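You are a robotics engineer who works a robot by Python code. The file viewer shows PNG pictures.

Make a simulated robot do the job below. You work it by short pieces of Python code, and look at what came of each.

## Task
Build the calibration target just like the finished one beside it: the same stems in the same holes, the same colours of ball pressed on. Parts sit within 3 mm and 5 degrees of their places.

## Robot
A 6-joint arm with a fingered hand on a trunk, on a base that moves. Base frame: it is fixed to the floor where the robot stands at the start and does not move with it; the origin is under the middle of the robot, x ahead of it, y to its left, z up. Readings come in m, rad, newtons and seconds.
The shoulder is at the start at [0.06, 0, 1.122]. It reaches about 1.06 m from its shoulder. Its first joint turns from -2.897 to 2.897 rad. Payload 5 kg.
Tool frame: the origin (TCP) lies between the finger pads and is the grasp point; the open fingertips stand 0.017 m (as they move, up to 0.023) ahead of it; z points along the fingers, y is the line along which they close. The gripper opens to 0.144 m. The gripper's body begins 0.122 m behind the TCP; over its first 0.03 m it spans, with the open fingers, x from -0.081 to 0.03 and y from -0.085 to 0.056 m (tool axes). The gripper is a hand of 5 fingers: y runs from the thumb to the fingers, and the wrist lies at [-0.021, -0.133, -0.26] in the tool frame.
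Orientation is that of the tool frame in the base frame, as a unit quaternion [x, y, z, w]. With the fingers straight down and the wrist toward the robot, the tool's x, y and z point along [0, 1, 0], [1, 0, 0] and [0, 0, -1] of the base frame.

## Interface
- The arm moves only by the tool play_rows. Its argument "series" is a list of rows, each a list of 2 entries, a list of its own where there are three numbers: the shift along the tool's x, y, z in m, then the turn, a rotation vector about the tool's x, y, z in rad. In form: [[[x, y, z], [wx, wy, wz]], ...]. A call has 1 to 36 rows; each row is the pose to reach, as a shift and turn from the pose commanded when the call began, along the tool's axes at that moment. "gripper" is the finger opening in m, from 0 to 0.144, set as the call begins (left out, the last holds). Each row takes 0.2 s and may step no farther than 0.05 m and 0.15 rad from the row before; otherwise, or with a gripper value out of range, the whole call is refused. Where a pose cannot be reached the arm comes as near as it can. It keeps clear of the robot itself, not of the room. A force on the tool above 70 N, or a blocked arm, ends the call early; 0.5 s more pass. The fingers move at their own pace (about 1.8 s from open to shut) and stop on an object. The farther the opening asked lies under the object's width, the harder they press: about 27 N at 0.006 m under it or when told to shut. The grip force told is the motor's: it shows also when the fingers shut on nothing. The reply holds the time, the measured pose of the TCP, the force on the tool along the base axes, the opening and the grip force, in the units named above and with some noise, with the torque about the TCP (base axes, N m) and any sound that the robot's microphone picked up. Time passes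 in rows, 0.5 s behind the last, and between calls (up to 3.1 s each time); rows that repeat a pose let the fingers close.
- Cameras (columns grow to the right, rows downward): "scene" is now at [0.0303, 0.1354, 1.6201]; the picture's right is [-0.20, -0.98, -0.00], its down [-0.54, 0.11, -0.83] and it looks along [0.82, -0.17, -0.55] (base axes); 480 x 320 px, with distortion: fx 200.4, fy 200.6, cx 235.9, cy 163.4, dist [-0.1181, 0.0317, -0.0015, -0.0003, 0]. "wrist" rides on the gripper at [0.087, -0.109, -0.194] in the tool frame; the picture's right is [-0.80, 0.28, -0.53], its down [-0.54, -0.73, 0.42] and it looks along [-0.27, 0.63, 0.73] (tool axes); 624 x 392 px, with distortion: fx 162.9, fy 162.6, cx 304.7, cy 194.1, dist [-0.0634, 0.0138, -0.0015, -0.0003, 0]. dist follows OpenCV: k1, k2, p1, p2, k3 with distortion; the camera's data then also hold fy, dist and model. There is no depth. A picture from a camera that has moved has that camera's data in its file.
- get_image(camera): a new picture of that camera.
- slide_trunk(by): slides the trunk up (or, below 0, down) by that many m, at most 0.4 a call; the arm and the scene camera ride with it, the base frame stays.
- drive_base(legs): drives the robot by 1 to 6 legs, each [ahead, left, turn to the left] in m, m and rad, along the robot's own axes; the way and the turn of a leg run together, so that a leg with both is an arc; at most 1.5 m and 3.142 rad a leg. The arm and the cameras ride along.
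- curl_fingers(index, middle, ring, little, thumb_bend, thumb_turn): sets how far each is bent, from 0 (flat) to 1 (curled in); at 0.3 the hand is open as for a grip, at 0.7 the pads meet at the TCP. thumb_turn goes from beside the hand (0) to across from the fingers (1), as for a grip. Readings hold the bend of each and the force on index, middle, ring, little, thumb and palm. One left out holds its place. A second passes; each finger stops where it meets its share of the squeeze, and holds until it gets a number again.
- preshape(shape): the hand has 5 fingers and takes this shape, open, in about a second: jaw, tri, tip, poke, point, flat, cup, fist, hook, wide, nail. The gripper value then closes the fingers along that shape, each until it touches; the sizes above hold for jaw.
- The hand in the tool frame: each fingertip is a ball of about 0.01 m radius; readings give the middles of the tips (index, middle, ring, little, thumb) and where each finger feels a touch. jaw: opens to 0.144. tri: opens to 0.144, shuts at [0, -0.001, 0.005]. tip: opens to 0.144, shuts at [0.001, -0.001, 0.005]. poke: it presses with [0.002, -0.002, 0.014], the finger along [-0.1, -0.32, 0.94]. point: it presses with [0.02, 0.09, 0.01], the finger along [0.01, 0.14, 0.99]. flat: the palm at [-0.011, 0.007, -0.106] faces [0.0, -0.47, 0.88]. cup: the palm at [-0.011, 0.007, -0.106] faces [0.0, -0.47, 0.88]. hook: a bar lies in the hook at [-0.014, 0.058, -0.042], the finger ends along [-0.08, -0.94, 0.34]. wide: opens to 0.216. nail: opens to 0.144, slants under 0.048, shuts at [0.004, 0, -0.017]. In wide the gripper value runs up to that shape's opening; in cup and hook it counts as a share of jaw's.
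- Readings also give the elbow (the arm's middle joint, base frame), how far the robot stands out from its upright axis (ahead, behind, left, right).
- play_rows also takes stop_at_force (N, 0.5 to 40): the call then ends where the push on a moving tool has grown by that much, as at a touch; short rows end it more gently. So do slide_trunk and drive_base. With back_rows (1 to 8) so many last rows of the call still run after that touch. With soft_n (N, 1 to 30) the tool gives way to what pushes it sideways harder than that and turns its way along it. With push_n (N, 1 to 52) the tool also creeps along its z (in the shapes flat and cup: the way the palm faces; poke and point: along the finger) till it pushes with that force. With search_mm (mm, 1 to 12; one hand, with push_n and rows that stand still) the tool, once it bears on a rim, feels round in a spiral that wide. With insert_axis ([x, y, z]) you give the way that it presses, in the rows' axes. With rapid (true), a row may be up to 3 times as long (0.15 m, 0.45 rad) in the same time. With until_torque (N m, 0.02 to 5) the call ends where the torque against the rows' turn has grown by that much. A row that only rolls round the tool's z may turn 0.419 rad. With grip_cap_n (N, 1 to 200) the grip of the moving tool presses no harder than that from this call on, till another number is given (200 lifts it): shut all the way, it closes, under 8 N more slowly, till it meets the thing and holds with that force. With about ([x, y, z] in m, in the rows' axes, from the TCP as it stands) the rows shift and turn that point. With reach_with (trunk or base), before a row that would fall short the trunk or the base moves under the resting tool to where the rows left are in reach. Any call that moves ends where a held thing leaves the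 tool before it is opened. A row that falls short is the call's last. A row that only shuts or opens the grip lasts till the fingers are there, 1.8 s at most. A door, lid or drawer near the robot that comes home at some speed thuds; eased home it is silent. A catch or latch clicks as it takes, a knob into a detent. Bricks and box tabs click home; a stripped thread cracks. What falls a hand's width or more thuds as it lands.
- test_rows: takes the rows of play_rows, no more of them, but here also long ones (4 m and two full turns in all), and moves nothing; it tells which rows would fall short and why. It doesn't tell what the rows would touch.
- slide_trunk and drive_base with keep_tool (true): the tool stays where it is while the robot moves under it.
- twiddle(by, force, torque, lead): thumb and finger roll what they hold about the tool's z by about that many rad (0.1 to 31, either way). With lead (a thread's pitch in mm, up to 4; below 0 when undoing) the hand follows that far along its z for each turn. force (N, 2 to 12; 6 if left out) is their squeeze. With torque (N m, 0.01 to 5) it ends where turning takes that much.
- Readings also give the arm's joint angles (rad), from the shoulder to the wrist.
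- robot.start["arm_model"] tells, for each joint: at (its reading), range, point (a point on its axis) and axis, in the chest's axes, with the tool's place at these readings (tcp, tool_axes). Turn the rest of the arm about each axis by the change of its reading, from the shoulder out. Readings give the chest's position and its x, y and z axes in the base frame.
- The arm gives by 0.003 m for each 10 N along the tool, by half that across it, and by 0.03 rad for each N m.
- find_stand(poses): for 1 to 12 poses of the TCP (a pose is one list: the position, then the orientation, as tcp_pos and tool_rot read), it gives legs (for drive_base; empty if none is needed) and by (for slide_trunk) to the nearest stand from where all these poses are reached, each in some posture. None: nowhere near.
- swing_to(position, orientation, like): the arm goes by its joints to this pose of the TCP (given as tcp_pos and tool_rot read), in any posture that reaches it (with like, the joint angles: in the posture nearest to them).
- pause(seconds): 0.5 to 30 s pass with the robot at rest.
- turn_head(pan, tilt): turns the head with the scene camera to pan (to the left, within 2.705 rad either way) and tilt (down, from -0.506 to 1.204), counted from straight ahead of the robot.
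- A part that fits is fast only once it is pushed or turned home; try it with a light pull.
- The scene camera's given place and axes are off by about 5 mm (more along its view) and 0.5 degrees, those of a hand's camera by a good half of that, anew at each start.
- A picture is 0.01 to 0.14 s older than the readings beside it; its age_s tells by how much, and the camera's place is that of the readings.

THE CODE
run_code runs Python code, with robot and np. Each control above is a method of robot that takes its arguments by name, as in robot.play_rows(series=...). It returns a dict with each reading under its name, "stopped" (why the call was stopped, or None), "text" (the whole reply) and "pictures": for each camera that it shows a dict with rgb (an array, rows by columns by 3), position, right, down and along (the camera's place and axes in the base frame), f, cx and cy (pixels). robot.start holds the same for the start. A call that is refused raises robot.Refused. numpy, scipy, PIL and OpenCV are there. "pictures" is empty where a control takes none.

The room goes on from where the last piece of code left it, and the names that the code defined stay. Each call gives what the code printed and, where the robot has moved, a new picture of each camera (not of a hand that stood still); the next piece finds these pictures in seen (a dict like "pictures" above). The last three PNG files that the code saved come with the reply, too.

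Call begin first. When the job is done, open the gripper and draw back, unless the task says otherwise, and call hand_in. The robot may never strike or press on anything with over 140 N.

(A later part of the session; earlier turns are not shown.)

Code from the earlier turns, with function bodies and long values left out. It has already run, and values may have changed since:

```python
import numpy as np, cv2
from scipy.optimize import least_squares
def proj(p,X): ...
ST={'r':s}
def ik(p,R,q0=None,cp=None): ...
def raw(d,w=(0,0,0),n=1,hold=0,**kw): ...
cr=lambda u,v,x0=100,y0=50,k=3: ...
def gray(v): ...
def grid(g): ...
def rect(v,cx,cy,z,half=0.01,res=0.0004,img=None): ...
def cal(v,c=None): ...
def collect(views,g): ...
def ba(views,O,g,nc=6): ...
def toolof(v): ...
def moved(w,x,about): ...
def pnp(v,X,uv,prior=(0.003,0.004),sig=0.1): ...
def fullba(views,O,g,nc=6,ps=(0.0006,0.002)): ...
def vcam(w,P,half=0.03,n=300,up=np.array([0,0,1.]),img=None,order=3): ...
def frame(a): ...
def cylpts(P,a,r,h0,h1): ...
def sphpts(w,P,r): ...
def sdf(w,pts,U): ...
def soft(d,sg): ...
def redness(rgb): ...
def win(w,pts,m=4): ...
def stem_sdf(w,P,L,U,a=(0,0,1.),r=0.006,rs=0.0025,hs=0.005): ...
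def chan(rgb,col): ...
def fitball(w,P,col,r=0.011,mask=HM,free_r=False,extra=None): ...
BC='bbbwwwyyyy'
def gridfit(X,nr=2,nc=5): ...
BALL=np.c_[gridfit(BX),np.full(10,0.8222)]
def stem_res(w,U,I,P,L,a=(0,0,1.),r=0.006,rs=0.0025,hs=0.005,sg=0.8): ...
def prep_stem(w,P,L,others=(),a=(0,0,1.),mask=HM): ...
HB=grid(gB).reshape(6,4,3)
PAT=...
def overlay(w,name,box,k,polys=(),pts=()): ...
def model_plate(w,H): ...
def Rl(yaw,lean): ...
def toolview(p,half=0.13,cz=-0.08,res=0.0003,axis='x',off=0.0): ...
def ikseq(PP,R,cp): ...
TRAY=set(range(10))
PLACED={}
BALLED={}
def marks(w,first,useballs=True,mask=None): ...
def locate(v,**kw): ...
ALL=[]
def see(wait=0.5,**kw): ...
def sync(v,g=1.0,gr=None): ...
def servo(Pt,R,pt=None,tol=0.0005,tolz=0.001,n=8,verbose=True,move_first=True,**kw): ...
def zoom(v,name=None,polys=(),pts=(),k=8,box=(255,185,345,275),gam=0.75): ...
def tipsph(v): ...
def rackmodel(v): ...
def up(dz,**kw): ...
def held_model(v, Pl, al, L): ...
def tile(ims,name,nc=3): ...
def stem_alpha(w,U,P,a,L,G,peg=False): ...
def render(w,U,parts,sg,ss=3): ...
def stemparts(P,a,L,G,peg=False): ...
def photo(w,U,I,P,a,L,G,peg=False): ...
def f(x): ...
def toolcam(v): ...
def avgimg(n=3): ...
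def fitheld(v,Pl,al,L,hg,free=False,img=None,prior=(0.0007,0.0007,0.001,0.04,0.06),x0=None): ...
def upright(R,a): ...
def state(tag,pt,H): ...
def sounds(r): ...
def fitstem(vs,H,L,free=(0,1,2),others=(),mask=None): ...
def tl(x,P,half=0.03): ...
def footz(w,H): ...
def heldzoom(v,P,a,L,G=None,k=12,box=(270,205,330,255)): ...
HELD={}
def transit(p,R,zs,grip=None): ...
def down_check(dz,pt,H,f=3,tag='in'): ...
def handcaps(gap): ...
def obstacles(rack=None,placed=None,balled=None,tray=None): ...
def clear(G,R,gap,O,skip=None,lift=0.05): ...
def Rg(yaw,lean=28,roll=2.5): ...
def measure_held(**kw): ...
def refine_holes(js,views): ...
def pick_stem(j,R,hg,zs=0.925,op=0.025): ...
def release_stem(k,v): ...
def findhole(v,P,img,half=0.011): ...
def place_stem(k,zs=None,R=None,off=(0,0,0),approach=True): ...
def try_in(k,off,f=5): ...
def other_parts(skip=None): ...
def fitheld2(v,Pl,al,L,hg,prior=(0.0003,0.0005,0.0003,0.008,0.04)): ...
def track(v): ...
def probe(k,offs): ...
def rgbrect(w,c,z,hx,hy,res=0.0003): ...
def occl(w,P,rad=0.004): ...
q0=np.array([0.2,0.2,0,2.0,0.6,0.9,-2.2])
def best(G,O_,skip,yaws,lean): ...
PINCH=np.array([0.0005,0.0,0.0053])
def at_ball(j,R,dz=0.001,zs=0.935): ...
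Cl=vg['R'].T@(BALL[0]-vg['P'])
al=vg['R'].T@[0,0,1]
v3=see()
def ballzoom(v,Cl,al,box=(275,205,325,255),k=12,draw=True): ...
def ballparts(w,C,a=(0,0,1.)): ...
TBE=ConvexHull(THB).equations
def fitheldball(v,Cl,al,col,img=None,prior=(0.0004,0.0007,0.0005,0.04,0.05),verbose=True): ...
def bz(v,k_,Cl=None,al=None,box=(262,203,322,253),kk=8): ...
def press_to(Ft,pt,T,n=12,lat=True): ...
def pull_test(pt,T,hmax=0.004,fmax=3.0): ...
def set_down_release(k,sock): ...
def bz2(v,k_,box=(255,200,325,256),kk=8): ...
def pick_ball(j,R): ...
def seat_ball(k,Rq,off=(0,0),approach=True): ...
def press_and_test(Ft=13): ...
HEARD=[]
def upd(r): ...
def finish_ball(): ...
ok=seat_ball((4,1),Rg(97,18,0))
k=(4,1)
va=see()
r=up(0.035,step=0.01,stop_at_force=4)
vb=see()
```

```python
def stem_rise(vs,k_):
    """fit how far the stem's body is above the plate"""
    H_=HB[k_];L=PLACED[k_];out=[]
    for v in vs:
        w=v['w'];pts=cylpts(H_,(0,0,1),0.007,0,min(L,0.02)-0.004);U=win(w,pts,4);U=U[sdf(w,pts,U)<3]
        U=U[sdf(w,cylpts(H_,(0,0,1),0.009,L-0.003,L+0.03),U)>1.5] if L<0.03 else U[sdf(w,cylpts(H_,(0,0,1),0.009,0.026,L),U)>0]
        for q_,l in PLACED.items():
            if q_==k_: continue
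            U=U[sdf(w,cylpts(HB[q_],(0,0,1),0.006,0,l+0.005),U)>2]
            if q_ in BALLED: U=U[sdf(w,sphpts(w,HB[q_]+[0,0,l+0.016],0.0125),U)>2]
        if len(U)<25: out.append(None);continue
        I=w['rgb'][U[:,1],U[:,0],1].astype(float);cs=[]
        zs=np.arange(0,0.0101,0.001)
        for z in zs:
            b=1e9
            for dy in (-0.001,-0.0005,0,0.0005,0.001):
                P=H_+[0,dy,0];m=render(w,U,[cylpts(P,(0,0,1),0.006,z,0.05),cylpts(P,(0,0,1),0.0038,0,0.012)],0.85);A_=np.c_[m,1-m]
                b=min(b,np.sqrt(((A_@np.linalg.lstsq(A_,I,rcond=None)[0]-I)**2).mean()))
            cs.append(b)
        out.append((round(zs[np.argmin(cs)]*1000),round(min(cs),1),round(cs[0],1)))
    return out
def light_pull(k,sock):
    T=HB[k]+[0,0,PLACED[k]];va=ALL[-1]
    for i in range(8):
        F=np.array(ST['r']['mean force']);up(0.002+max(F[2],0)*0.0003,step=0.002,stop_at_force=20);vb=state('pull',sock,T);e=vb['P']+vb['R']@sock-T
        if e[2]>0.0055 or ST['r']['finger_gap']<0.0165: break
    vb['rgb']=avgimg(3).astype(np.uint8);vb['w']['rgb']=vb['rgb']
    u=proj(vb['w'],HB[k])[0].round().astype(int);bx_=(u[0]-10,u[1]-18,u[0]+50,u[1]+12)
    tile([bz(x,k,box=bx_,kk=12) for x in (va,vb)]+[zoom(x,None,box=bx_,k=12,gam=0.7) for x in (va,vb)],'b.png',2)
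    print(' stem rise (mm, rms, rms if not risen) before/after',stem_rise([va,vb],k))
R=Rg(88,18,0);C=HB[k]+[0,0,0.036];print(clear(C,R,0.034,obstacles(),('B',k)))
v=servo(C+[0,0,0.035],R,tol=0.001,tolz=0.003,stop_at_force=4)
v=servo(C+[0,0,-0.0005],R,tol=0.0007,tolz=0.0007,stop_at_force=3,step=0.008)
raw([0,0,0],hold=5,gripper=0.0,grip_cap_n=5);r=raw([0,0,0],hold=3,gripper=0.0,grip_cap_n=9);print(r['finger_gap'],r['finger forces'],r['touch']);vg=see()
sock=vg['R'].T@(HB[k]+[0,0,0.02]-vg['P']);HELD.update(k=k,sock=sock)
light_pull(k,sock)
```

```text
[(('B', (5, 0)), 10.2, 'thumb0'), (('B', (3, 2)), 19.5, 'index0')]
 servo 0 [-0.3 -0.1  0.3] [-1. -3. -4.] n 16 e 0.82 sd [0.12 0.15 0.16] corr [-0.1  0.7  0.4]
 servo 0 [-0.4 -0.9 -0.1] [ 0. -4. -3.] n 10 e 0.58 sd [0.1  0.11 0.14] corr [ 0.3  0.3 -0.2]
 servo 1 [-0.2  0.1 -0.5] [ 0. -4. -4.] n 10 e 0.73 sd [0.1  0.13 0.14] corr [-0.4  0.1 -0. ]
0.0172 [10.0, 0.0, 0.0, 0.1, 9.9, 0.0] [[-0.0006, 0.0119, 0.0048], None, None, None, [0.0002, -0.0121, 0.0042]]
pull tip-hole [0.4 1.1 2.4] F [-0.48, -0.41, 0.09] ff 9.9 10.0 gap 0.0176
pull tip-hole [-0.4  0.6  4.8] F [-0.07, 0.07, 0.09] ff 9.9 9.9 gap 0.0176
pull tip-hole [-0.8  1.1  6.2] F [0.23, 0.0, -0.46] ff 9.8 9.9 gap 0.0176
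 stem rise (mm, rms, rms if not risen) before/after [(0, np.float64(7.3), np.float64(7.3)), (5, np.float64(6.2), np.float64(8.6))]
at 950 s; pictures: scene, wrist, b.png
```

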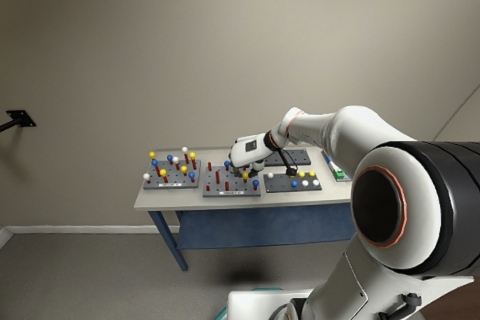

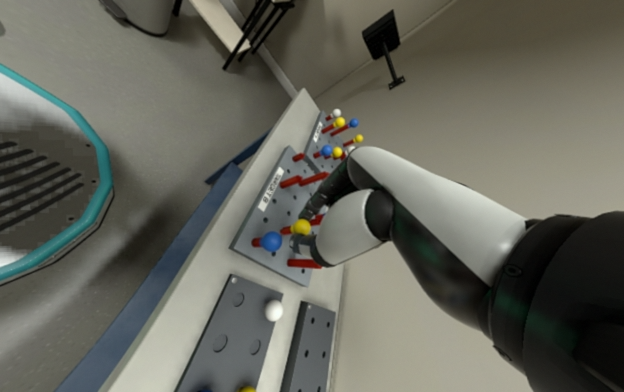

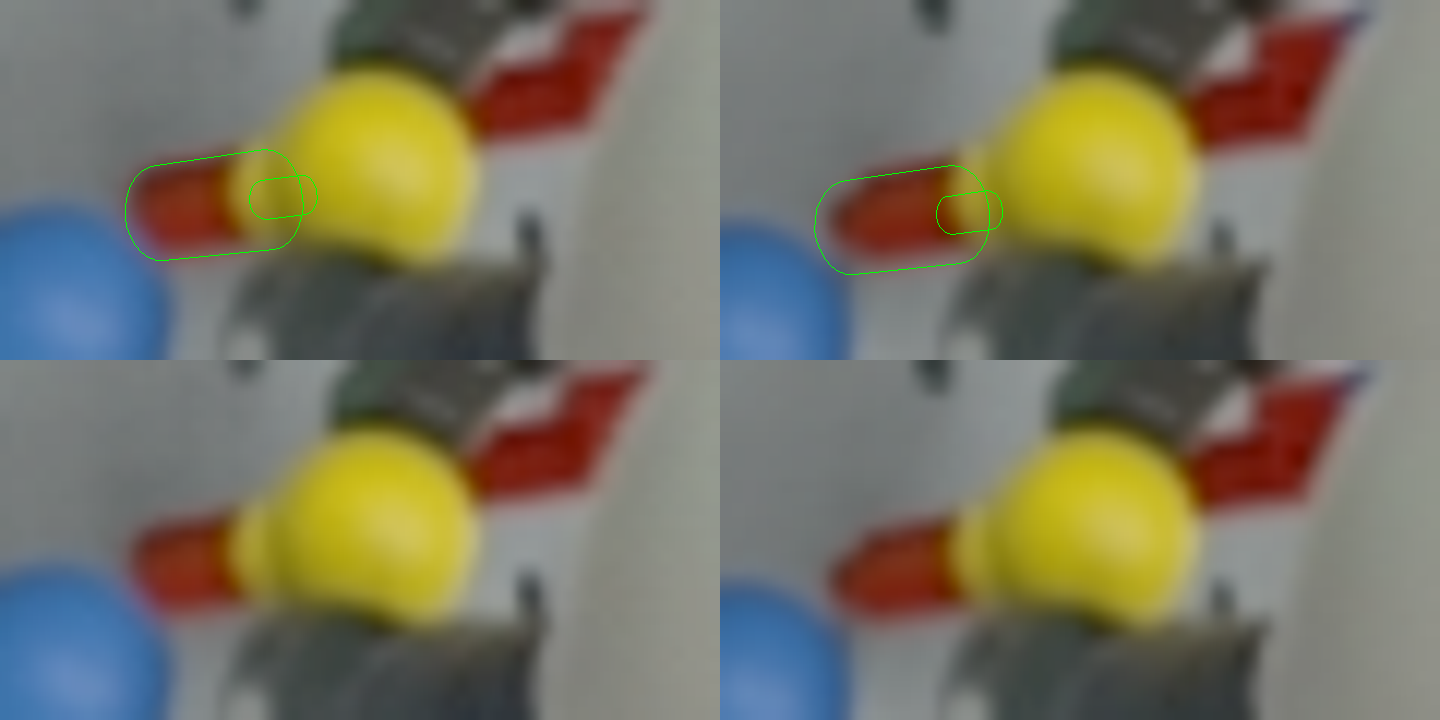

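```python
finish_ball()
def pick_ball(j,R,dz=0.0):
    print('clearance',clear(BALL[j],R,0.036,obstacles(),('T',j)))
    v=at_ball(j,R,dz=dz,zs=0.95);e=v['P']+v['R']@PINCH-BALL[j]-[0,0,dz]
    assert np.linalg.norm(e)<0.0015 and max(ST['r']['finger forces'])<0.6,e
    r=raw([0,0,0],hold=5,gripper=0.0,grip_cap_n=5)
    r=raw([0,0,0],hold=4,gripper=0.0,grip_cap_n=12);print(' grip',r['finger_gap'],r['finger forces'],r.get('touch'),r['mean force']);vg=see()
    assert 0.016<r['finger_gap']<0.027
    Cl=vg['R'].T@(BALL[j]-vg['P']);al=vg['R'].T@[0,0,1]
    r=up(0.04,step=0.005,stop_at_force=8);assert not r['stopped'];TRAY.discard(j);v3=see();v3['rgb']=avgimg(3).astype(np.uint8)
    HELD.clear();HELD.update(Cl=Cl,al=al,col=BC[j],j=j)
    print(' held',ST['r']['finger_gap'],ST['r']['finger forces'])
    bx_=(272,205,322,251)
    tile([ballzoom(v,Cl,al,k=11,box=bx_),ballzoom(v3,Cl,al,k=11,box=bx_),ballzoom(v3,Cl,al,k=11,box=bx_,draw=False)],'a.png',3)
def press_and_test(Ft=6.5):
    h=HELD;k=h['k'];sock=h['sock'];T=HB[k]+[0,0,PLACED[k]]
    va=press_to(Ft,sock,T);light_pull(k,sock)
pick_ball(5,Rg(92,18,0))
```

```text
down tip-hole [-0.6  0.7  4.8] F [-0.18, -0.62, 0.0] ff 9.6 9.9 gap 0.0167
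down tip-hole [-0.1  0.7  2.5] F [-0.01, -0.34, -0.04] ff 9.7 9.8 gap 0.0167
down tip-hole [0.1 0.3 1.2] F [0.02, -0.11, -0.13] ff 9.7 9.9 gap 0.0167
down tip-hole [-0.5  0.5 -0.4] F [0.15, -0.37, 2.65] ff 9.7 10.3 gap 0.0168
 open 0.0297 [0.0, 0.1, 0.0, 0.0, 0.0, 0.0]
 foot 0.7
clearance [(('B', (5, 2)), 12.7, 'middle1'), (('B', (5, 0)), 26.8, 'index1')]
 servo 0 [1.7 1.3 1.5] [ 1.  5. -1.] n 15 e 0.53 sd [0.11 0.09 0.12] corr [-1.4  0.2  1. ]
 servo 1 [ 0.3 -0.2 -1.2] [ 0. -3.  8.] n 15 e 0.6 sd [0.11 0.1  0.13] corr [ 0.1 -0.1 -0.3]
 servo 0 [-1.2 -0.4 -1.8] [-0. -2. -0.] n 14 e 0.49 sd [0.1  0.07 0.1 ] corr [0.1 0.4 0.4]
 servo 1 [0.3 0.1 0.9] [-1. -1. -2.] n 15 e 0.46 sd [0.09 0.07 0.1 ] corr [-0.9  0.2  1.3]
 servo 0 [ 0.7 -0.4  0.8] [-1. -2. -1.] n 13 e 0.4 sd [0.09 0.07 0.1 ] corr [-0.5  1.   0.6]
 servo 2 [ 0.   0.1 -0.2] [-2. -2. -1.] n 13 e 0.49 sd [0.09 0.07 0.09] corr [ 0.7 -1.1  0.1]
 at ball [ 0.   0.1 -0.2] [-0.28, 0.21, 1.39] [0.0, 0.0, 0.0, 0.0, 1.4, 0.0] 0.033
Traceback (most recent call last):
  File "code95", line 19, in <module>
    pick_ball(5,Rg(92,18,0))
    ~~~~~~~~~^^^^^^^^^^^^^^^
  File "code95", line 6, in pick_ball
    assert np.linalg.norm(e)<0.0015 and max(ST['r']['finger forces'])<0.6,e
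           ^^^^^^^^^^^^^^^^^^^^^^^^^^^^^^^^^^^^^^^^^^^^^^^^^^^^^^^^^^^^^^
AssertionError: [ 0.      0.0001 -0.0002]
at 976 s; pictures: scene, wrist, c.png
```

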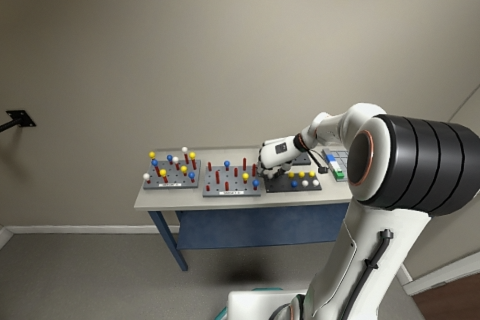

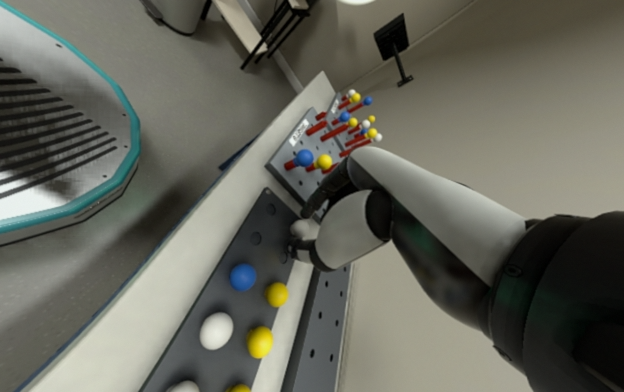

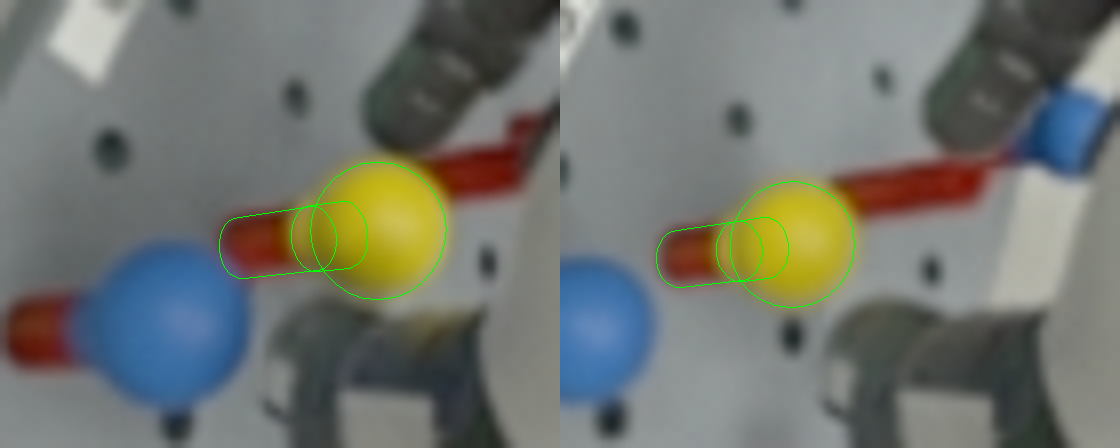

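```python
def grab_ball(j):
    v=ALL[-1];e=v['P']+v['R']@PINCH-BALL[j]
    assert np.linalg.norm(e[:2])<0.0012 and -0.001<e[2]<0.0018 and max(ST['r']['finger forces'])<0.6,e
    r=raw([0,0,0],hold=5,gripper=0.0,grip_cap_n=5)
    r=raw([0,0,0],hold=4,gripper=0.0,grip_cap_n=12);print(' grip',r['finger_gap'],r['finger forces'],r.get('touch'),r['mean force']);vg=see()
    assert 0.016<r['finger_gap']<0.027
    Cl=vg['R'].T@(BALL[j]-vg['P']);al=vg['R'].T@[0,0,1]
    r=up(0.04,step=0.005,stop_at_force=8);assert not r['stopped'];TRAY.discard(j);v3=see();v3['rgb']=avgimg(3).astype(np.uint8)
    HELD.clear();HELD.update(Cl=Cl,al=al,col=BC[j],j=j)
    print(' held',ST['r']['finger_gap'],ST['r']['finger forces'])
    bx_=(272,205,322,251)
    tile([ballzoom(v,Cl,al,k=11,box=bx_),ballzoom(v3,Cl,al,k=11,box=bx_),ballzoom(v3,Cl,al,k=11,box=bx_,draw=False)],'a.png',3)
def pick_ball(j,R,dz=0.001):
    print('clearance',clear(BALL[j],R,0.036,obstacles(),('T',j)))
    v=at_ball(j,R,dz=dz,zs=0.95);grab_ball(j)
v=servo(BALL[5]+[0,0,0.001],Rg(92,18,0),stop_at_force=3,tol=0.0006,tolz=0.0006,n=10);print(ST['r']['finger forces'])
grab_ball(5)
```

```text
servo 0 [-0.1  0.3 -0.1] [-1. -2. -1.] n 14 e 0.66 sd [0.1  0.07 0.11] corr [-0.1 -0.   0.5]
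[0.0, 0.0, 0.0, 0.0, 0.0, 0.0]
 grip 0.0185 [11.9, 0.0, 0.0, 0.0, 11.9, 0.1] [[0.0016, 0.0121, 0.0051], None, None, None, [0.0008, -0.0133, 0.0053]] [0.0, -0.2, -0.2]
 held 0.0181 [11.8, 0.1, 0.1, 0.1, 11.6, 0.1]
at 983 s; pictures: scene, wrist, a.png
```

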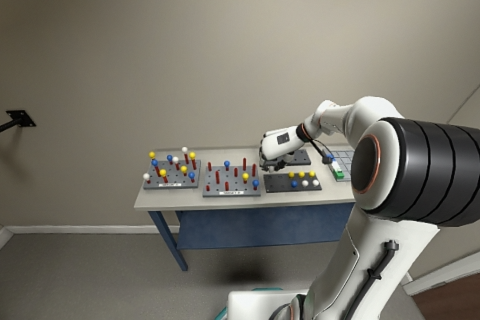

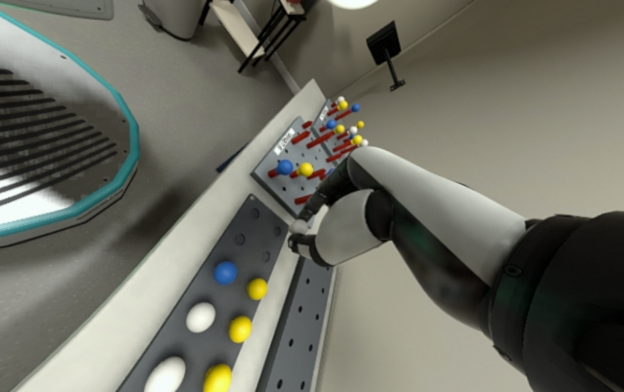

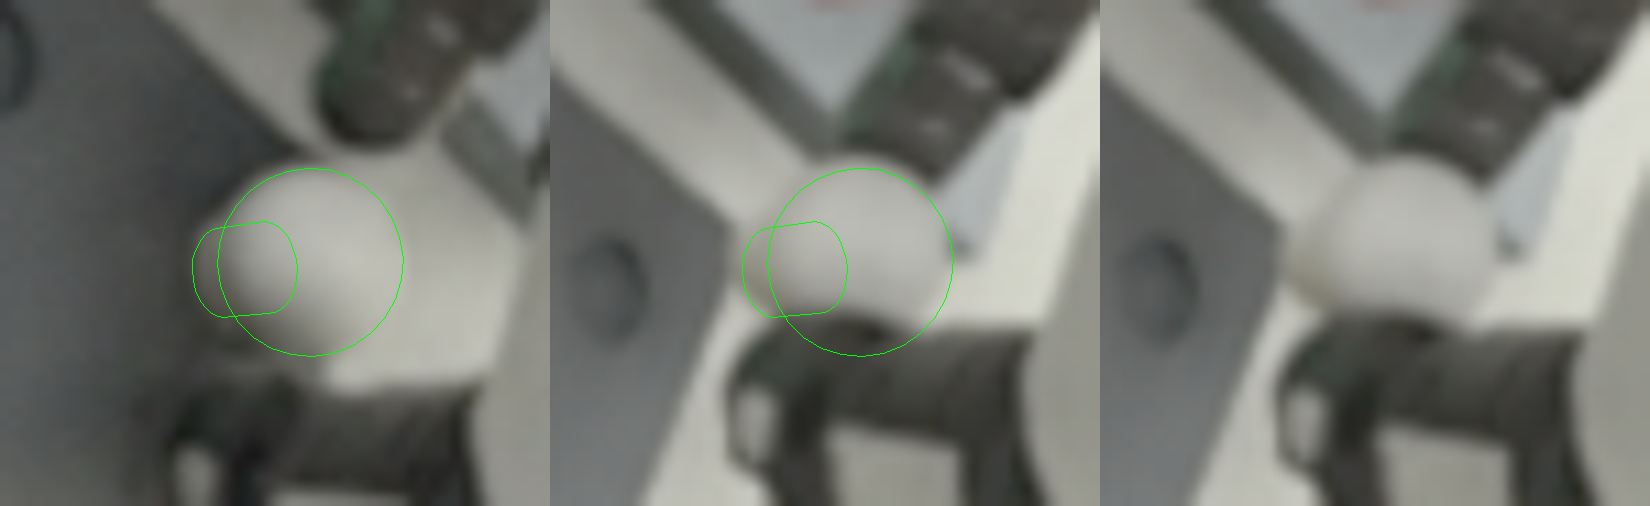

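```python
ok=seat_ball((0,0),Rg(78,18,0),off=(0,-0.0004));print(ok)
if ok: press_and_test()
```

```text
clearance [(('B', (2, 0)), 22.5, 'thumb0'), (('B', (1, 1)), 26.3, 'thumb0')]
 servo 0 [0.2 1.2 0. ] [2. 3. 5.] n 9 e 0.32 sd [0.18 0.13 0.18] corr [-0.4  0.7 -0.5]
 servo 1 [-0.3  0.  -0.6] [2. 2. 5.] n 9 e 0.48 sd [0.17 0.13 0.19] corr [-0.7  0.9  0.7]
 servo 0 [-0.7 -1.  -1. ] [ 2.  3. -3.] n 9 e 0.5 sd [0.16 0.11 0.18] corr [ 0.1 -0.2  0.3]
 servo 8 [-0.1 -0.4  0.3] [ 0. -2.  3.] n 8 e 0.35 sd [0.17 0.12 0.18] corr [0.6 0.7 0.5]
ball tip-hole [-0.8 -0.9  6.7] F [0.07, 0.01, -0.18] ff 11.6 11.3 gap 0.019
ball tip-hole [-1.2 -1.1  5.9] F [-0.02, 0.09, -0.03] ff 11.7 11.3 gap 0.018
ball tip-hole [-1.7 -0.4  3.9] F [0.26, 0.15, 0.08] ff 11.7 11.4 gap 0.018
ball tip-hole [-0.9 -0.6  1.9] F [0.44, -0.05, -0.32] ff 11.9 11.6 gap 0.0183
ball tip-hole [-0.6 -0.8  0.2] F [0.12, -0.06, 0.36] ff 11.5 11.3 gap 0.0181
  >> 1007.6 heard: snap
['heard: snap']
ball tip-hole [-0.8 -0.1 -0.2] F [0.07, -0.4, 2.96] ff 11.6 12.4 gap 0.0185
True
press tip-hole [ 0.2 -0.1 -0.5] F [-0.78, -0.19, 5.38] ff 11.7 12.9 gap 0.0184
press tip-hole [-0.3 -0.1 -0.5] F [0.21, -0.38, 5.47] ff 11.9 12.9 gap 0.0184
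press tip-hole [ 0.1 -0.6 -0.7] F [-0.36, 0.19, 7.44] ff 12.6 12.9 gap 0.0182
pull tip-hole [-0.6 -0.4 -0.1] F [0.33, -0.25, 2.14] ff 11.7 11.9 gap 0.0184
pull tip-hole [-1.  -1.   1.8] F [0.06, 0.05, -0.35] ff 11.0 10.9 gap 0.0184
pull tip-hole [-0.9 -1.3  4.6] F [-0.08, 0.28, -0.17] ff 11.0 10.9 gap 0.0184
pull tip-hole [-0.1 -1.2  5.8] F [-0.42, 0.26, -0.11] ff 11.2 10.9 gap 0.0182
 stem rise (mm, rms, rms if not risen) before/after [(0, np.float64(5.7), np.float64(5.7)), (4, np.float64(5.9), np.float64(9.1))]
at 1017 s; pictures: scene, wrist, b.png
```

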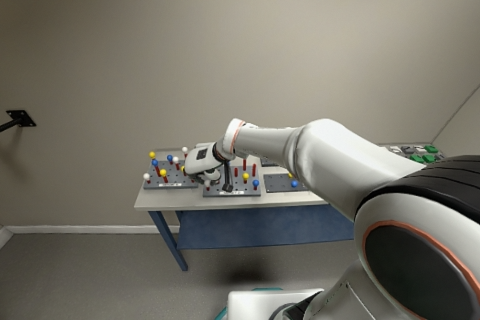

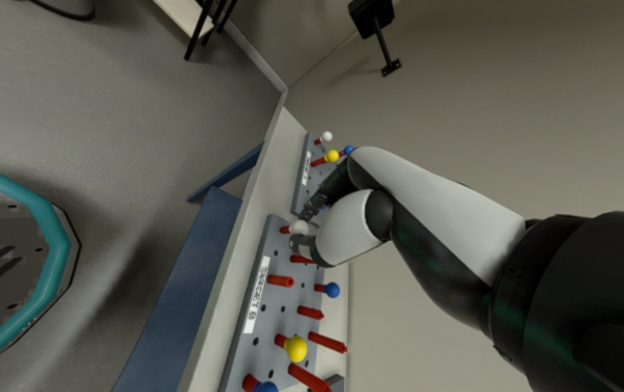

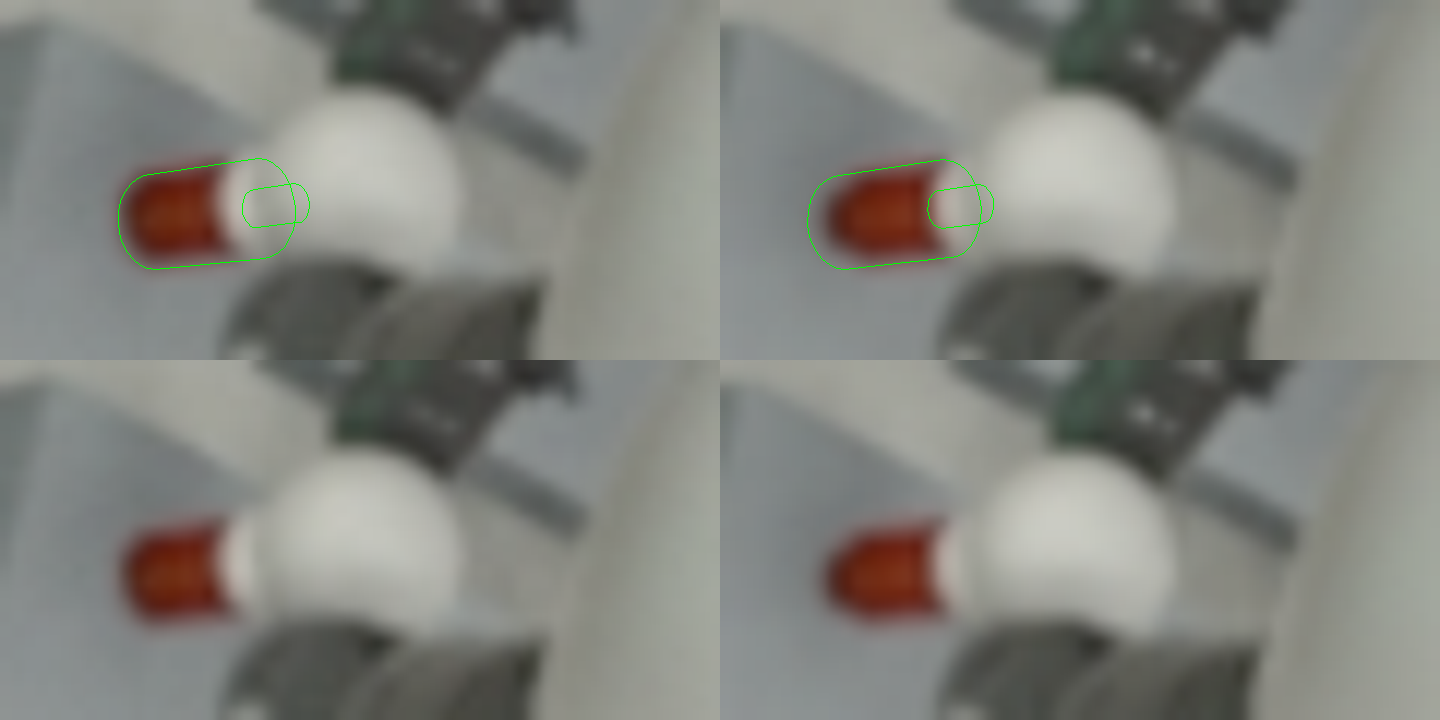

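```python
finish_ball()
pick_ball(7,Rg(45,18,0))
```

```text
down tip-hole [ 0.5 -1.5  3.9] F [0.1, -0.24, -0.11] ff 11.1 10.9 gap 0.0182
down tip-hole [-0.5 -1.4  2. ] F [0.3, 0.55, -0.29] ff 11.0 10.9 gap 0.0182
down tip-hole [-0.4 -0.5  0.3] F [0.13, -0.56, 0.54] ff 11.1 11.3 gap 0.0182
down tip-hole [ 0.5 -1.5 -0.1] F [-0.37, 0.74, 3.37] ff 11.9 11.4 gap 0.0182
 open 0.0334 [0.0, 0.1, 0.0, 0.1, 0.0, 0.0]
 foot 0.5
clearance [(('T', 3), 9.1, 'thumb0'), (('T', 8), 9.5, 'thumb0')]
 servo 0 [ 0.1 -0.5  1.2] [-4.  4.  2.] n 15 e 0.9 sd [0.18 0.13 0.22] corr [-0.  -0.3 -0.6]
 servo 0 [-1.7  1.1  1. ] [-5.  4.  2.] n 14 e 0.94 sd [0.17 0.13 0.21] corr [-1.   1.1  0.6]
 servo 1 [0.4 0.4 1.2] [ 5. -3. -6.] n 14 e 0.85 sd [0.17 0.12 0.2 ] corr [-0.8  0.4  1. ]
 servo 0 [-0.2 -0.9  0.2] [ 4. -3. -7.] n 12 e 0.68 sd [0.17 0.12 0.2 ] corr [-0.8 -0.7  1.4]
 servo 1 [ 0.2 -0.2 -0.3] [-5. -2.  2.] n 12 e 0.68 sd [0.18 0.13 0.2 ] corr [-0.6  0.5  0.4]
 at ball [ 0.2 -0.2  0.7] [0.28, 0.11, -0.03] [0.0, 0.1, 0.0, 0.0, 0.1, 0.0] 0.0349
 grip 0.0215 [10.0, 0.1, 0.0, 0.0, 10.6, 0.0] [[0.0021, 0.0141, 0.0052], None, None, None, [-0.0002, -0.0111, 0.004]] [-0.52, -0.04, 0.12]
 held 0.0215 [10.1, 0.1, 0.1, 0.1, 10.4, 0.0]
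at 1049 s; pictures: scene, wrist, c.png, a.png
```

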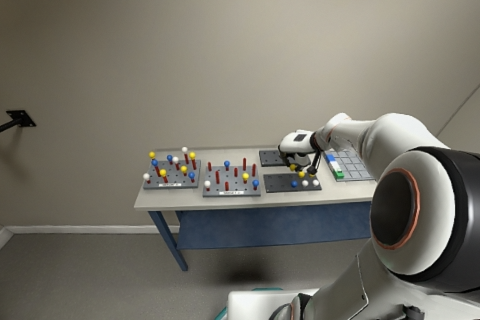

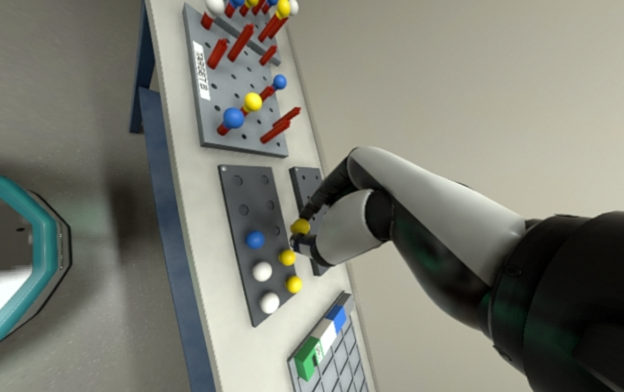

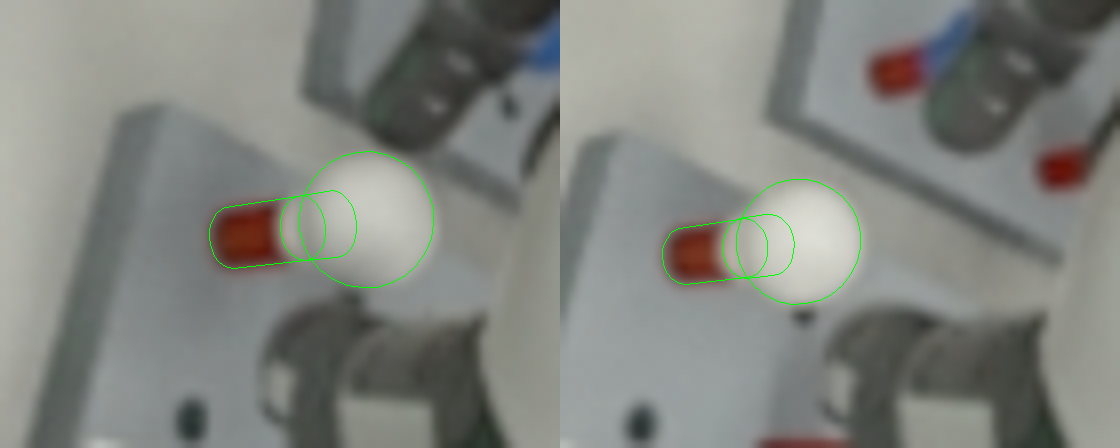

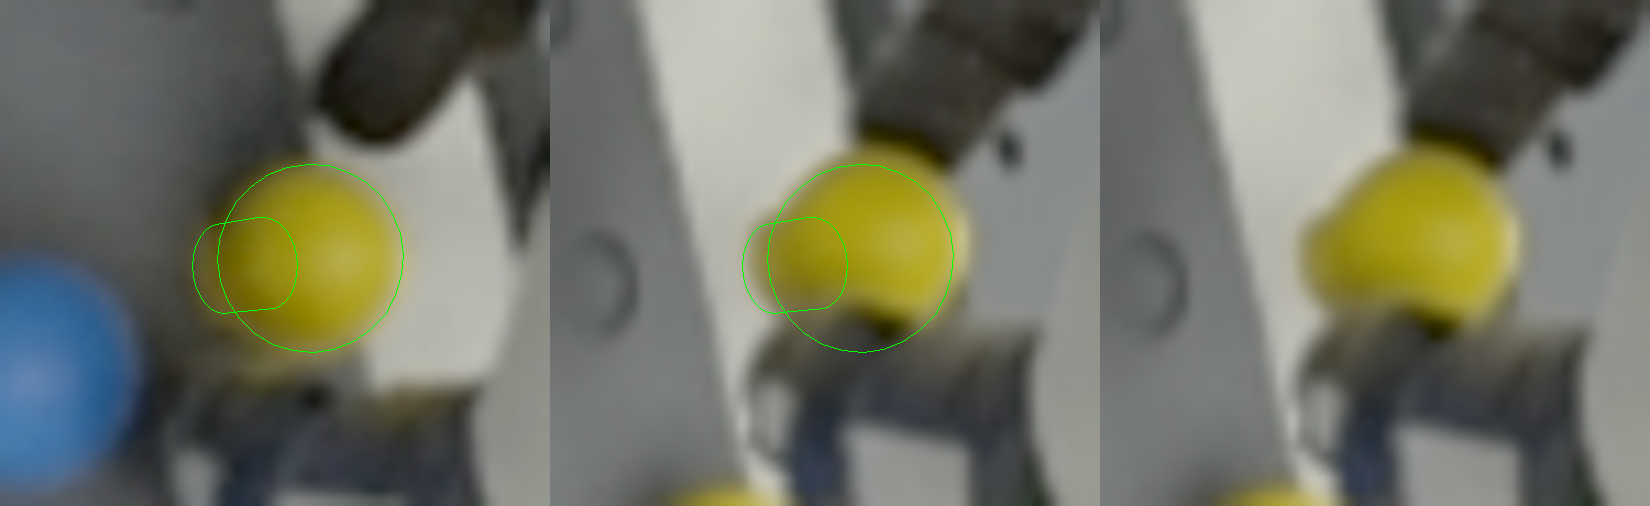

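```python
def fitheldball(v,Cl,al,col,img=None,prior=(0.0006,0.0015,0.001,0.03,0.12),verbose=True):
    wt=toolcam(v);ey=np.array([0,1.,0]);ex=np.cross(ey,al);ex/=np.linalg.norm(ex);ey=np.cross(al,ex)
    def st(x):
        a=al+ex*x[3]+ey*x[4];return Cl+ex*x[0]+ey*x[1]+al*x[2],a/np.linalg.norm(a)
    parts=ballparts(wt,Cl,al);U=win(wt,np.vstack(parts),6);U=U[np.min([sdf(wt,p,U) for p in parts],axis=0)<4.5]
    U=U[(U@TBE[:,:2].T+TBE[:,2]).max(1)>2.5]
    I=chan(v['rgb'] if img is None else img,col)[U[:,1],U[:,0]];sg=1.2 if col!='w' else 0.9
    def f(x):
        C,a=st(x);pp=ballparts(wt,C,a);m=render(wt,U,pp,sg);ms=render(wt,U,pp[:1],sg);u=(U-proj(wt,C))/8
        A=np.c_[ms,ms*u[:,0],ms*u[:,1],ms*(u**2).sum(1),1-m,m-ms]
        c=np.linalg.lstsq(A,I,rcond=None)[0]
        return np.r_[(A@c-I)/(0.1*abs(c[0]-c[4])),x/np.array(prior)]
    o=least_squares(f,np.zeros(5),x_scale=[1e-3,1e-3,1e-3,.03,.03],max_nfev=15,loss='soft_l1',f_scale=1.5)
    C,a=st(o.x);sd=np.sqrt(np.diag(np.linalg.inv(o.jac.T@o.jac)))
    if verbose: print('  ball: shift',(o.x[:3]*1000).round(2),'tilt',np.degrees(o.x[3:5]).round(1),'rms',np.sqrt((o.fun[:-5]**2).mean()).round(2),'sd',(sd[:3]*1000).round(2),np.degrees(sd[3:5]).round(1))
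    return C,a
print('reference (first blue ball, went on fine):');fitheldball(v3,Cl,al,'b')
h=HELD;v=see();v['rgb']=avgimg(4).astype(np.uint8)
C1,a1=fitheldball(v,h['Cl'],h['al'],'y');print(ST['r']['touch'])
bx_=(272,205,322,251)
tile([ballzoom(v,C1,a1,k=14,box=bx_),ballzoom(v,C1,a1,k=14,box=bx_,draw=False)],'a.png',2)
```

```text
reference (first blue ball, went on fine):
  ball: shift [-0.41  0.12 -0.4 ] tilt [3.2 0.2] rms 0.59 sd [0.52 0.47 0.59] [2.  1.8]
  ball: shift [-0.03  1.59  1.14] tilt [1.5 0.8] rms 0.42 sd [0.51 0.45 0.57] [1.6 1.7]
[[0.0017, 0.0135, 0.0049], None, None, None, [-0.0002, -0.0111, 0.0033]]
at 1049 s; pictures: scene, wrist, a.png
```

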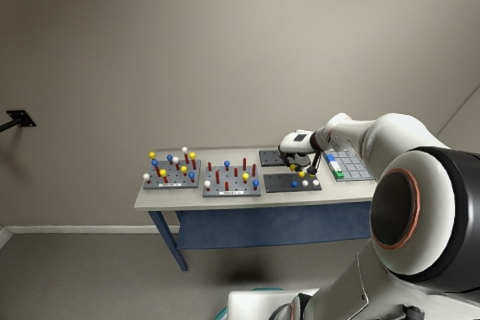

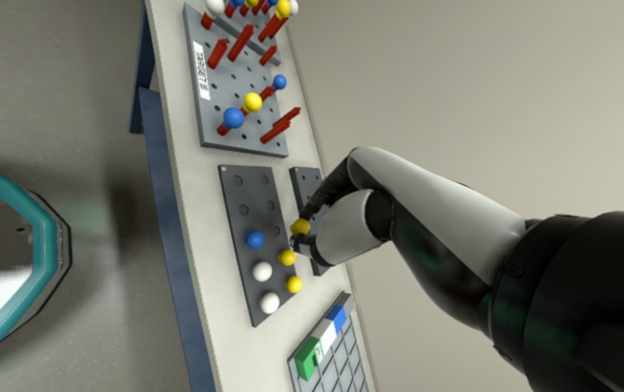

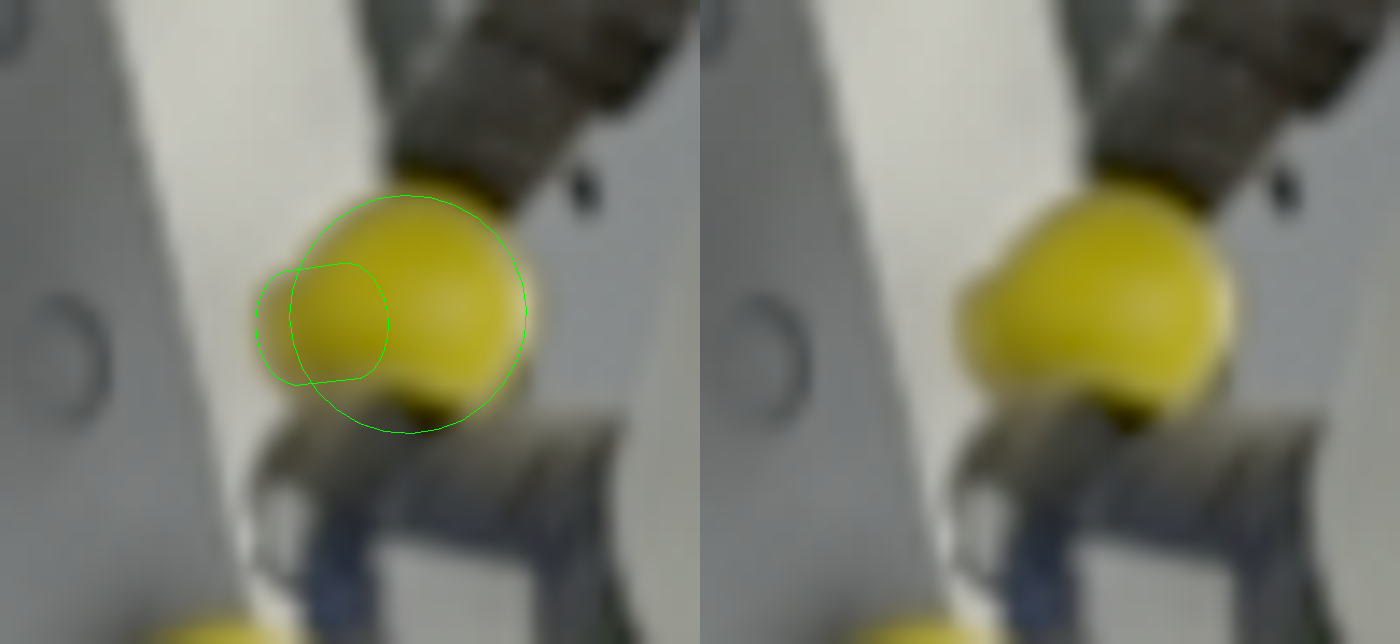

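```python
def adopt(C1,a1):
    h=HELD;al_=h['al'];ey=np.array([0,1.,0]);ey=ey-al_*(ey@al_);ey/=np.linalg.norm(ey)
    a=al_+ey*((a1-al_)@ey);h['Cl']=C1;h['al']=a/np.linalg.norm(a)
adopt(C1,a1)
ok=seat_ball((0,3),Rg(107,18,0));print(ok)
if ok: press_and_test()
```

```text
clearance [(('A', (5, 2)), 20.2, 'index0'), (('B', (2, 3)), 25.5, 'thumb0')]
 servo 0 [ 0.7  0.7 -1.5] [ 0.  4. -1.] n 16 e 0.95 sd [0.16 0.07 0.12] corr [-0.5  0.6 -0.4]
 servo 0 [-0.3 -0.6 -1. ] [ 0.  1. -1.] n 15 e 1.07 sd [0.15 0.07 0.12] corr [-1.3 -0.9 -0.5]
 servo 2 [ 0.  -0.1  0.4] [-2. -2.  4.] n 15 e 1.06 sd [0.16 0.07 0.13] corr [-0.3  1.4 -0.9]
ball tip-hole [ 0.1 -0.3  7.1] F [0.11, 0.22, 0.07] ff 10.8 11.0 gap 0.0228
ball tip-hole [0.1 0.6 4.9] F [-0.33, -0.11, -0.34] ff 11.0 11.2 gap 0.0222
ball tip-hole [0.2 0.4 3.7] F [-0.06, -0.05, -0.12] ff 11.0 11.1 gap 0.0222
ball tip-hole [0.3 1.1 2. ] F [0.25, 0.09, -0.34] ff 11.0 11.1 gap 0.0222
ball tip-hole [0.1 0.9 1. ] F [-0.36, 0.09, -0.02] ff 11.0 11.2 gap 0.0222
ball tip-hole [0.1 0.7 0.3] F [-0.44, -0.05, 0.86] ff 11.2 11.2 gap 0.0222
  >> 1068.0 heard: snap
['heard: snap']
ball tip-hole [-0.   0.6 -0.3] F [-0.17, 0.2, 4.59] ff 11.2 11.3 gap 0.0223
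True
press tip-hole [-0.2  0.5 -0.4] F [-0.15, 0.41, 4.94] ff 11.2 11.3 gap 0.0223
press tip-hole [-0.3  0.3 -0.7] F [-0.13, -0.09, 5.89] ff 11.6 11.5 gap 0.0222
press tip-hole [-0.4  0.3 -1. ] F [0.01, 0.68, 7.95] ff 11.7 11.6 gap 0.0223
pull tip-hole [-0.7  0.7 -0.4] F [-0.21, 0.26, 2.97] ff 10.2 10.5 gap 0.0213
pull tip-hole [0.3 0.5 1.5] F [-0.15, 0.39, -0.18] ff 10.2 10.0 gap 0.0211
pull tip-hole [0.5 0.3 4.8] F [-0.45, 0.23, -0.65] ff 10.3 10.0 gap 0.0211
pull tip-hole [0.5 0.2 5.4] F [0.07, 0.37, -0.26] ff 10.2 10.0 gap 0.0211
pull tip-hole [ 0.4 -0.4  8.6] F [-0.23, 0.43, -0.53] ff 10.4 10.1 gap 0.0211
 stem rise (mm, rms, rms if not risen) before/after [(1, np.float64(9.2), np.float64(9.3)), (8, np.float64(9.5), np.float64(15.6))]
at 1078 s; pictures: scene, wrist, b.png
```

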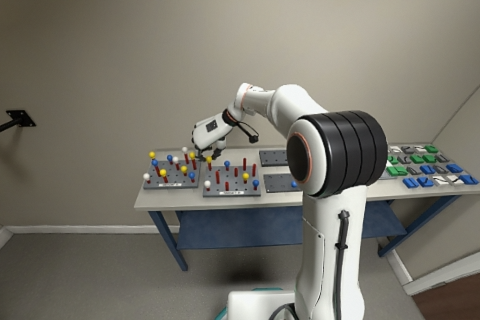

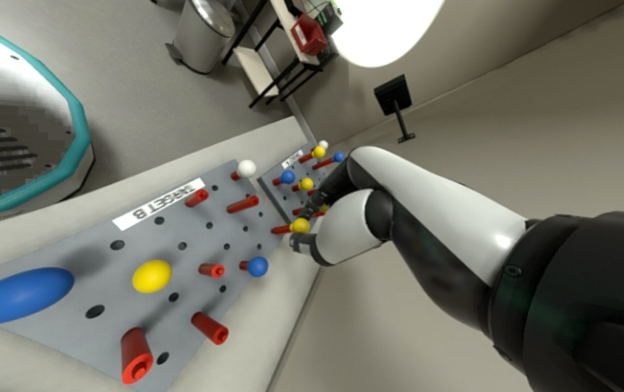

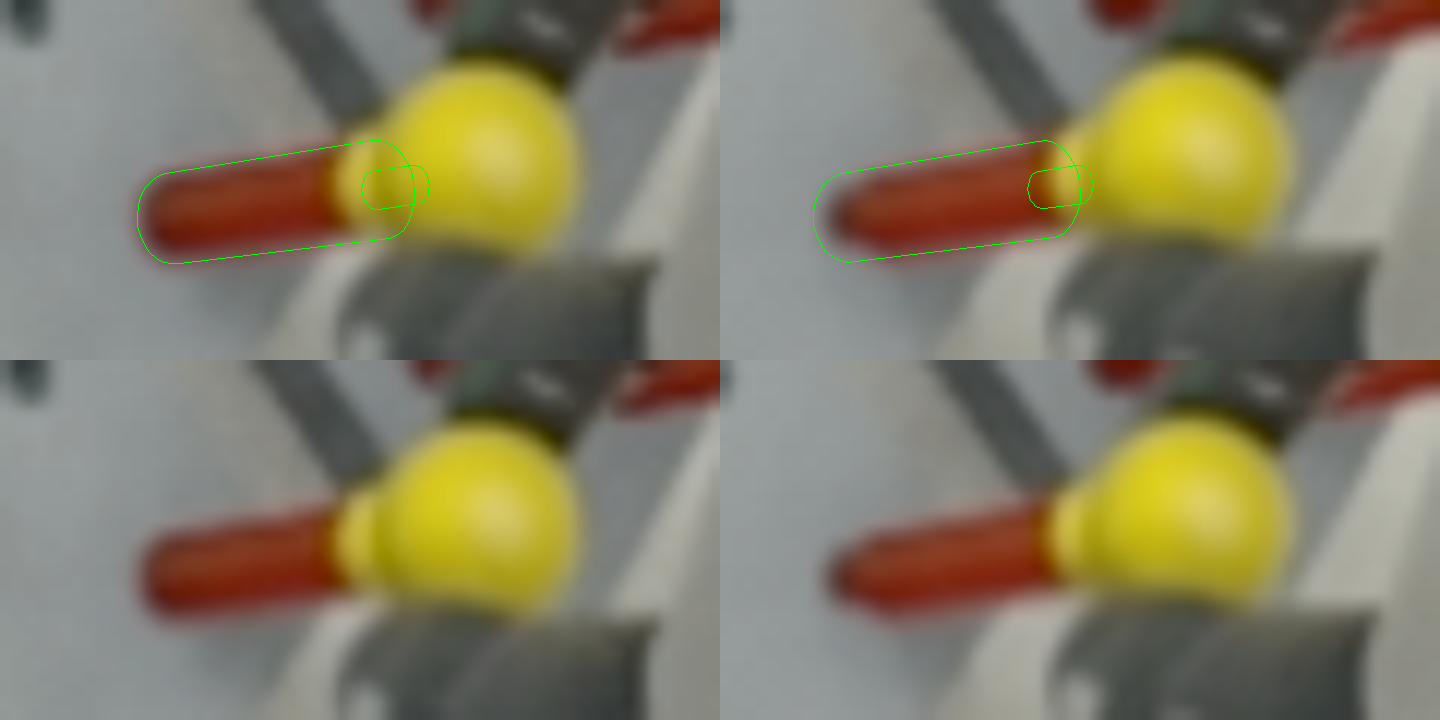

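```python
finish_ball()
def light_pull(k,sock):
    T=HB[k]+[0,0,PLACED[k]];va=ALL[-1]
    for i in range(10):
        F=np.array(ST['r']['mean force']);up(0.0015+max(F[2],0)*0.0003,step=0.002,stop_at_force=20);vb=state('pull',sock,T);e=vb['P']+vb['R']@sock-T
        if e[2]>0.0048 or ST['r']['finger_gap']<0.016: break
    vb['rgb']=avgimg(3).astype(np.uint8);vb['w']['rgb']=vb['rgb']
    u=proj(vb['w'],HB[k])[0].round().astype(int);bx_=(u[0]-10,u[1]-18,u[0]+50,u[1]+12)
    tile([bz(x,k,box=bx_,kk=12) for x in (va,vb)]+[zoom(x,None,box=bx_,k=12,gam=0.7) for x in (va,vb)],'b.png',2)
    print(' stem rise (mm, rms, rms if not risen) before/after',stem_rise([va,vb],k))
for yaw in (25,30,35,40,45): print(yaw,clear(BALL[3],Rg(yaw,18,0),0.036,obstacles(),('T',3)),ik(BALL[3],Rg(yaw,18,0),q0)[0][5:].round(2))
pick_ball(3,Rg(38,18,0))
```

```text
down tip-hole [-0.4  0.5  5.9] F [0.15, -0.07, -0.05] ff 10.3 10.4 gap 0.0211
down tip-hole [-0.4  0.4  4.6] F [0.08, 0.15, -0.42] ff 10.4 10.2 gap 0.0211
down tip-hole [0.1 0.2 2. ] F [0.45, -0.07, -0.31] ff 10.5 10.3 gap 0.0211
down tip-hole [-0.6 -0.3  0.1] F [-0.15, 0.48, 1.76] ff 10.4 10.5 gap 0.0211
down tip-hole [ 0.1  0.2 -0.4] F [0.13, 0.21, 4.64] ff 10.6 10.9 gap 0.0211
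 open 0.033 [0.0, 0.0, 0.1, 0.0, 0.0, 0.0]
 foot -0.2
25 [(('T', 8), 4.4, 'index0'), (('T', 2), 18.4, 'index0')] [ 0.42 -1.66]
30 [(('T', 8), 6.4, 'index0'), (('T', 2), 15.5, 'index0')] [ 0.5  -1.85]
35 [(('T', 8), 8.4, 'index0'), (('T', 2), 12.7, 'index0')] [ 0.59 -2.  ]
40 [(('T', 2), 9.7, 'index0'), (('T', 8), 10.5, 'index0')] [ 0.67 -2.13]
45 [(('T', 2), 6.8, 'index0'), (('T', 4), 9.5, 'thumb0')] [ 0.76 -2.24]
clearance [(('T', 8), 9.7, 'index0'), (('T', 2), 10.9, 'index0')]
 servo 0 [ 1.3 -1.8  2.2] [1. 2. 6.] n 16 e 0.77 sd [0.22 0.17 0.29] corr [-0.4 -0.4  0.6]
 servo 1 [-0.8  0.5 -0.9] [ 2.  3. -1.] n 16 e 1.02 sd [0.22 0.17 0.3 ] corr [-0.9 -0.7  0.5]
 servo 0 [ 0.2  1.8 -1.1] [ 1. -5. -3.] n 15 e 0.63 sd [0.21 0.14 0.24] corr [-0.1  0.3  1.4]
 servo 2 [ 0.4 -0.1  0.3] [-0.  3.  5.] n 15 e 0.87 sd [0.21 0.14 0.28] corr [-0.7  0.3  1.1]
 servo 0 [-0.1  0.1  0.1] [-0.  3.  5.] n 15 e 0.61 sd [0.2  0.14 0.24] corr [-1.2 -0.4  0.4]
 at ball [-0.1  0.1  1.1] [-0.31, -0.77, 0.27] [0.0, 0.0, 0.0, 0.0, 0.0, 0.0] 0.0347
 grip 0.0191 [11.5, 0.0, 0.0, 0.0, 11.8, 0.1] [[0.0008, 0.0114, 0.006], None, None, None, [0.0003, -0.0133, 0.0065]] [-0.28, -0.24, -0.08]
 held 0.0184 [11.5, 0.0, 0.1, 0.1, 11.2, 0.0]
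at 1112 s; pictures: scene, wrist, c.png, a.png
```

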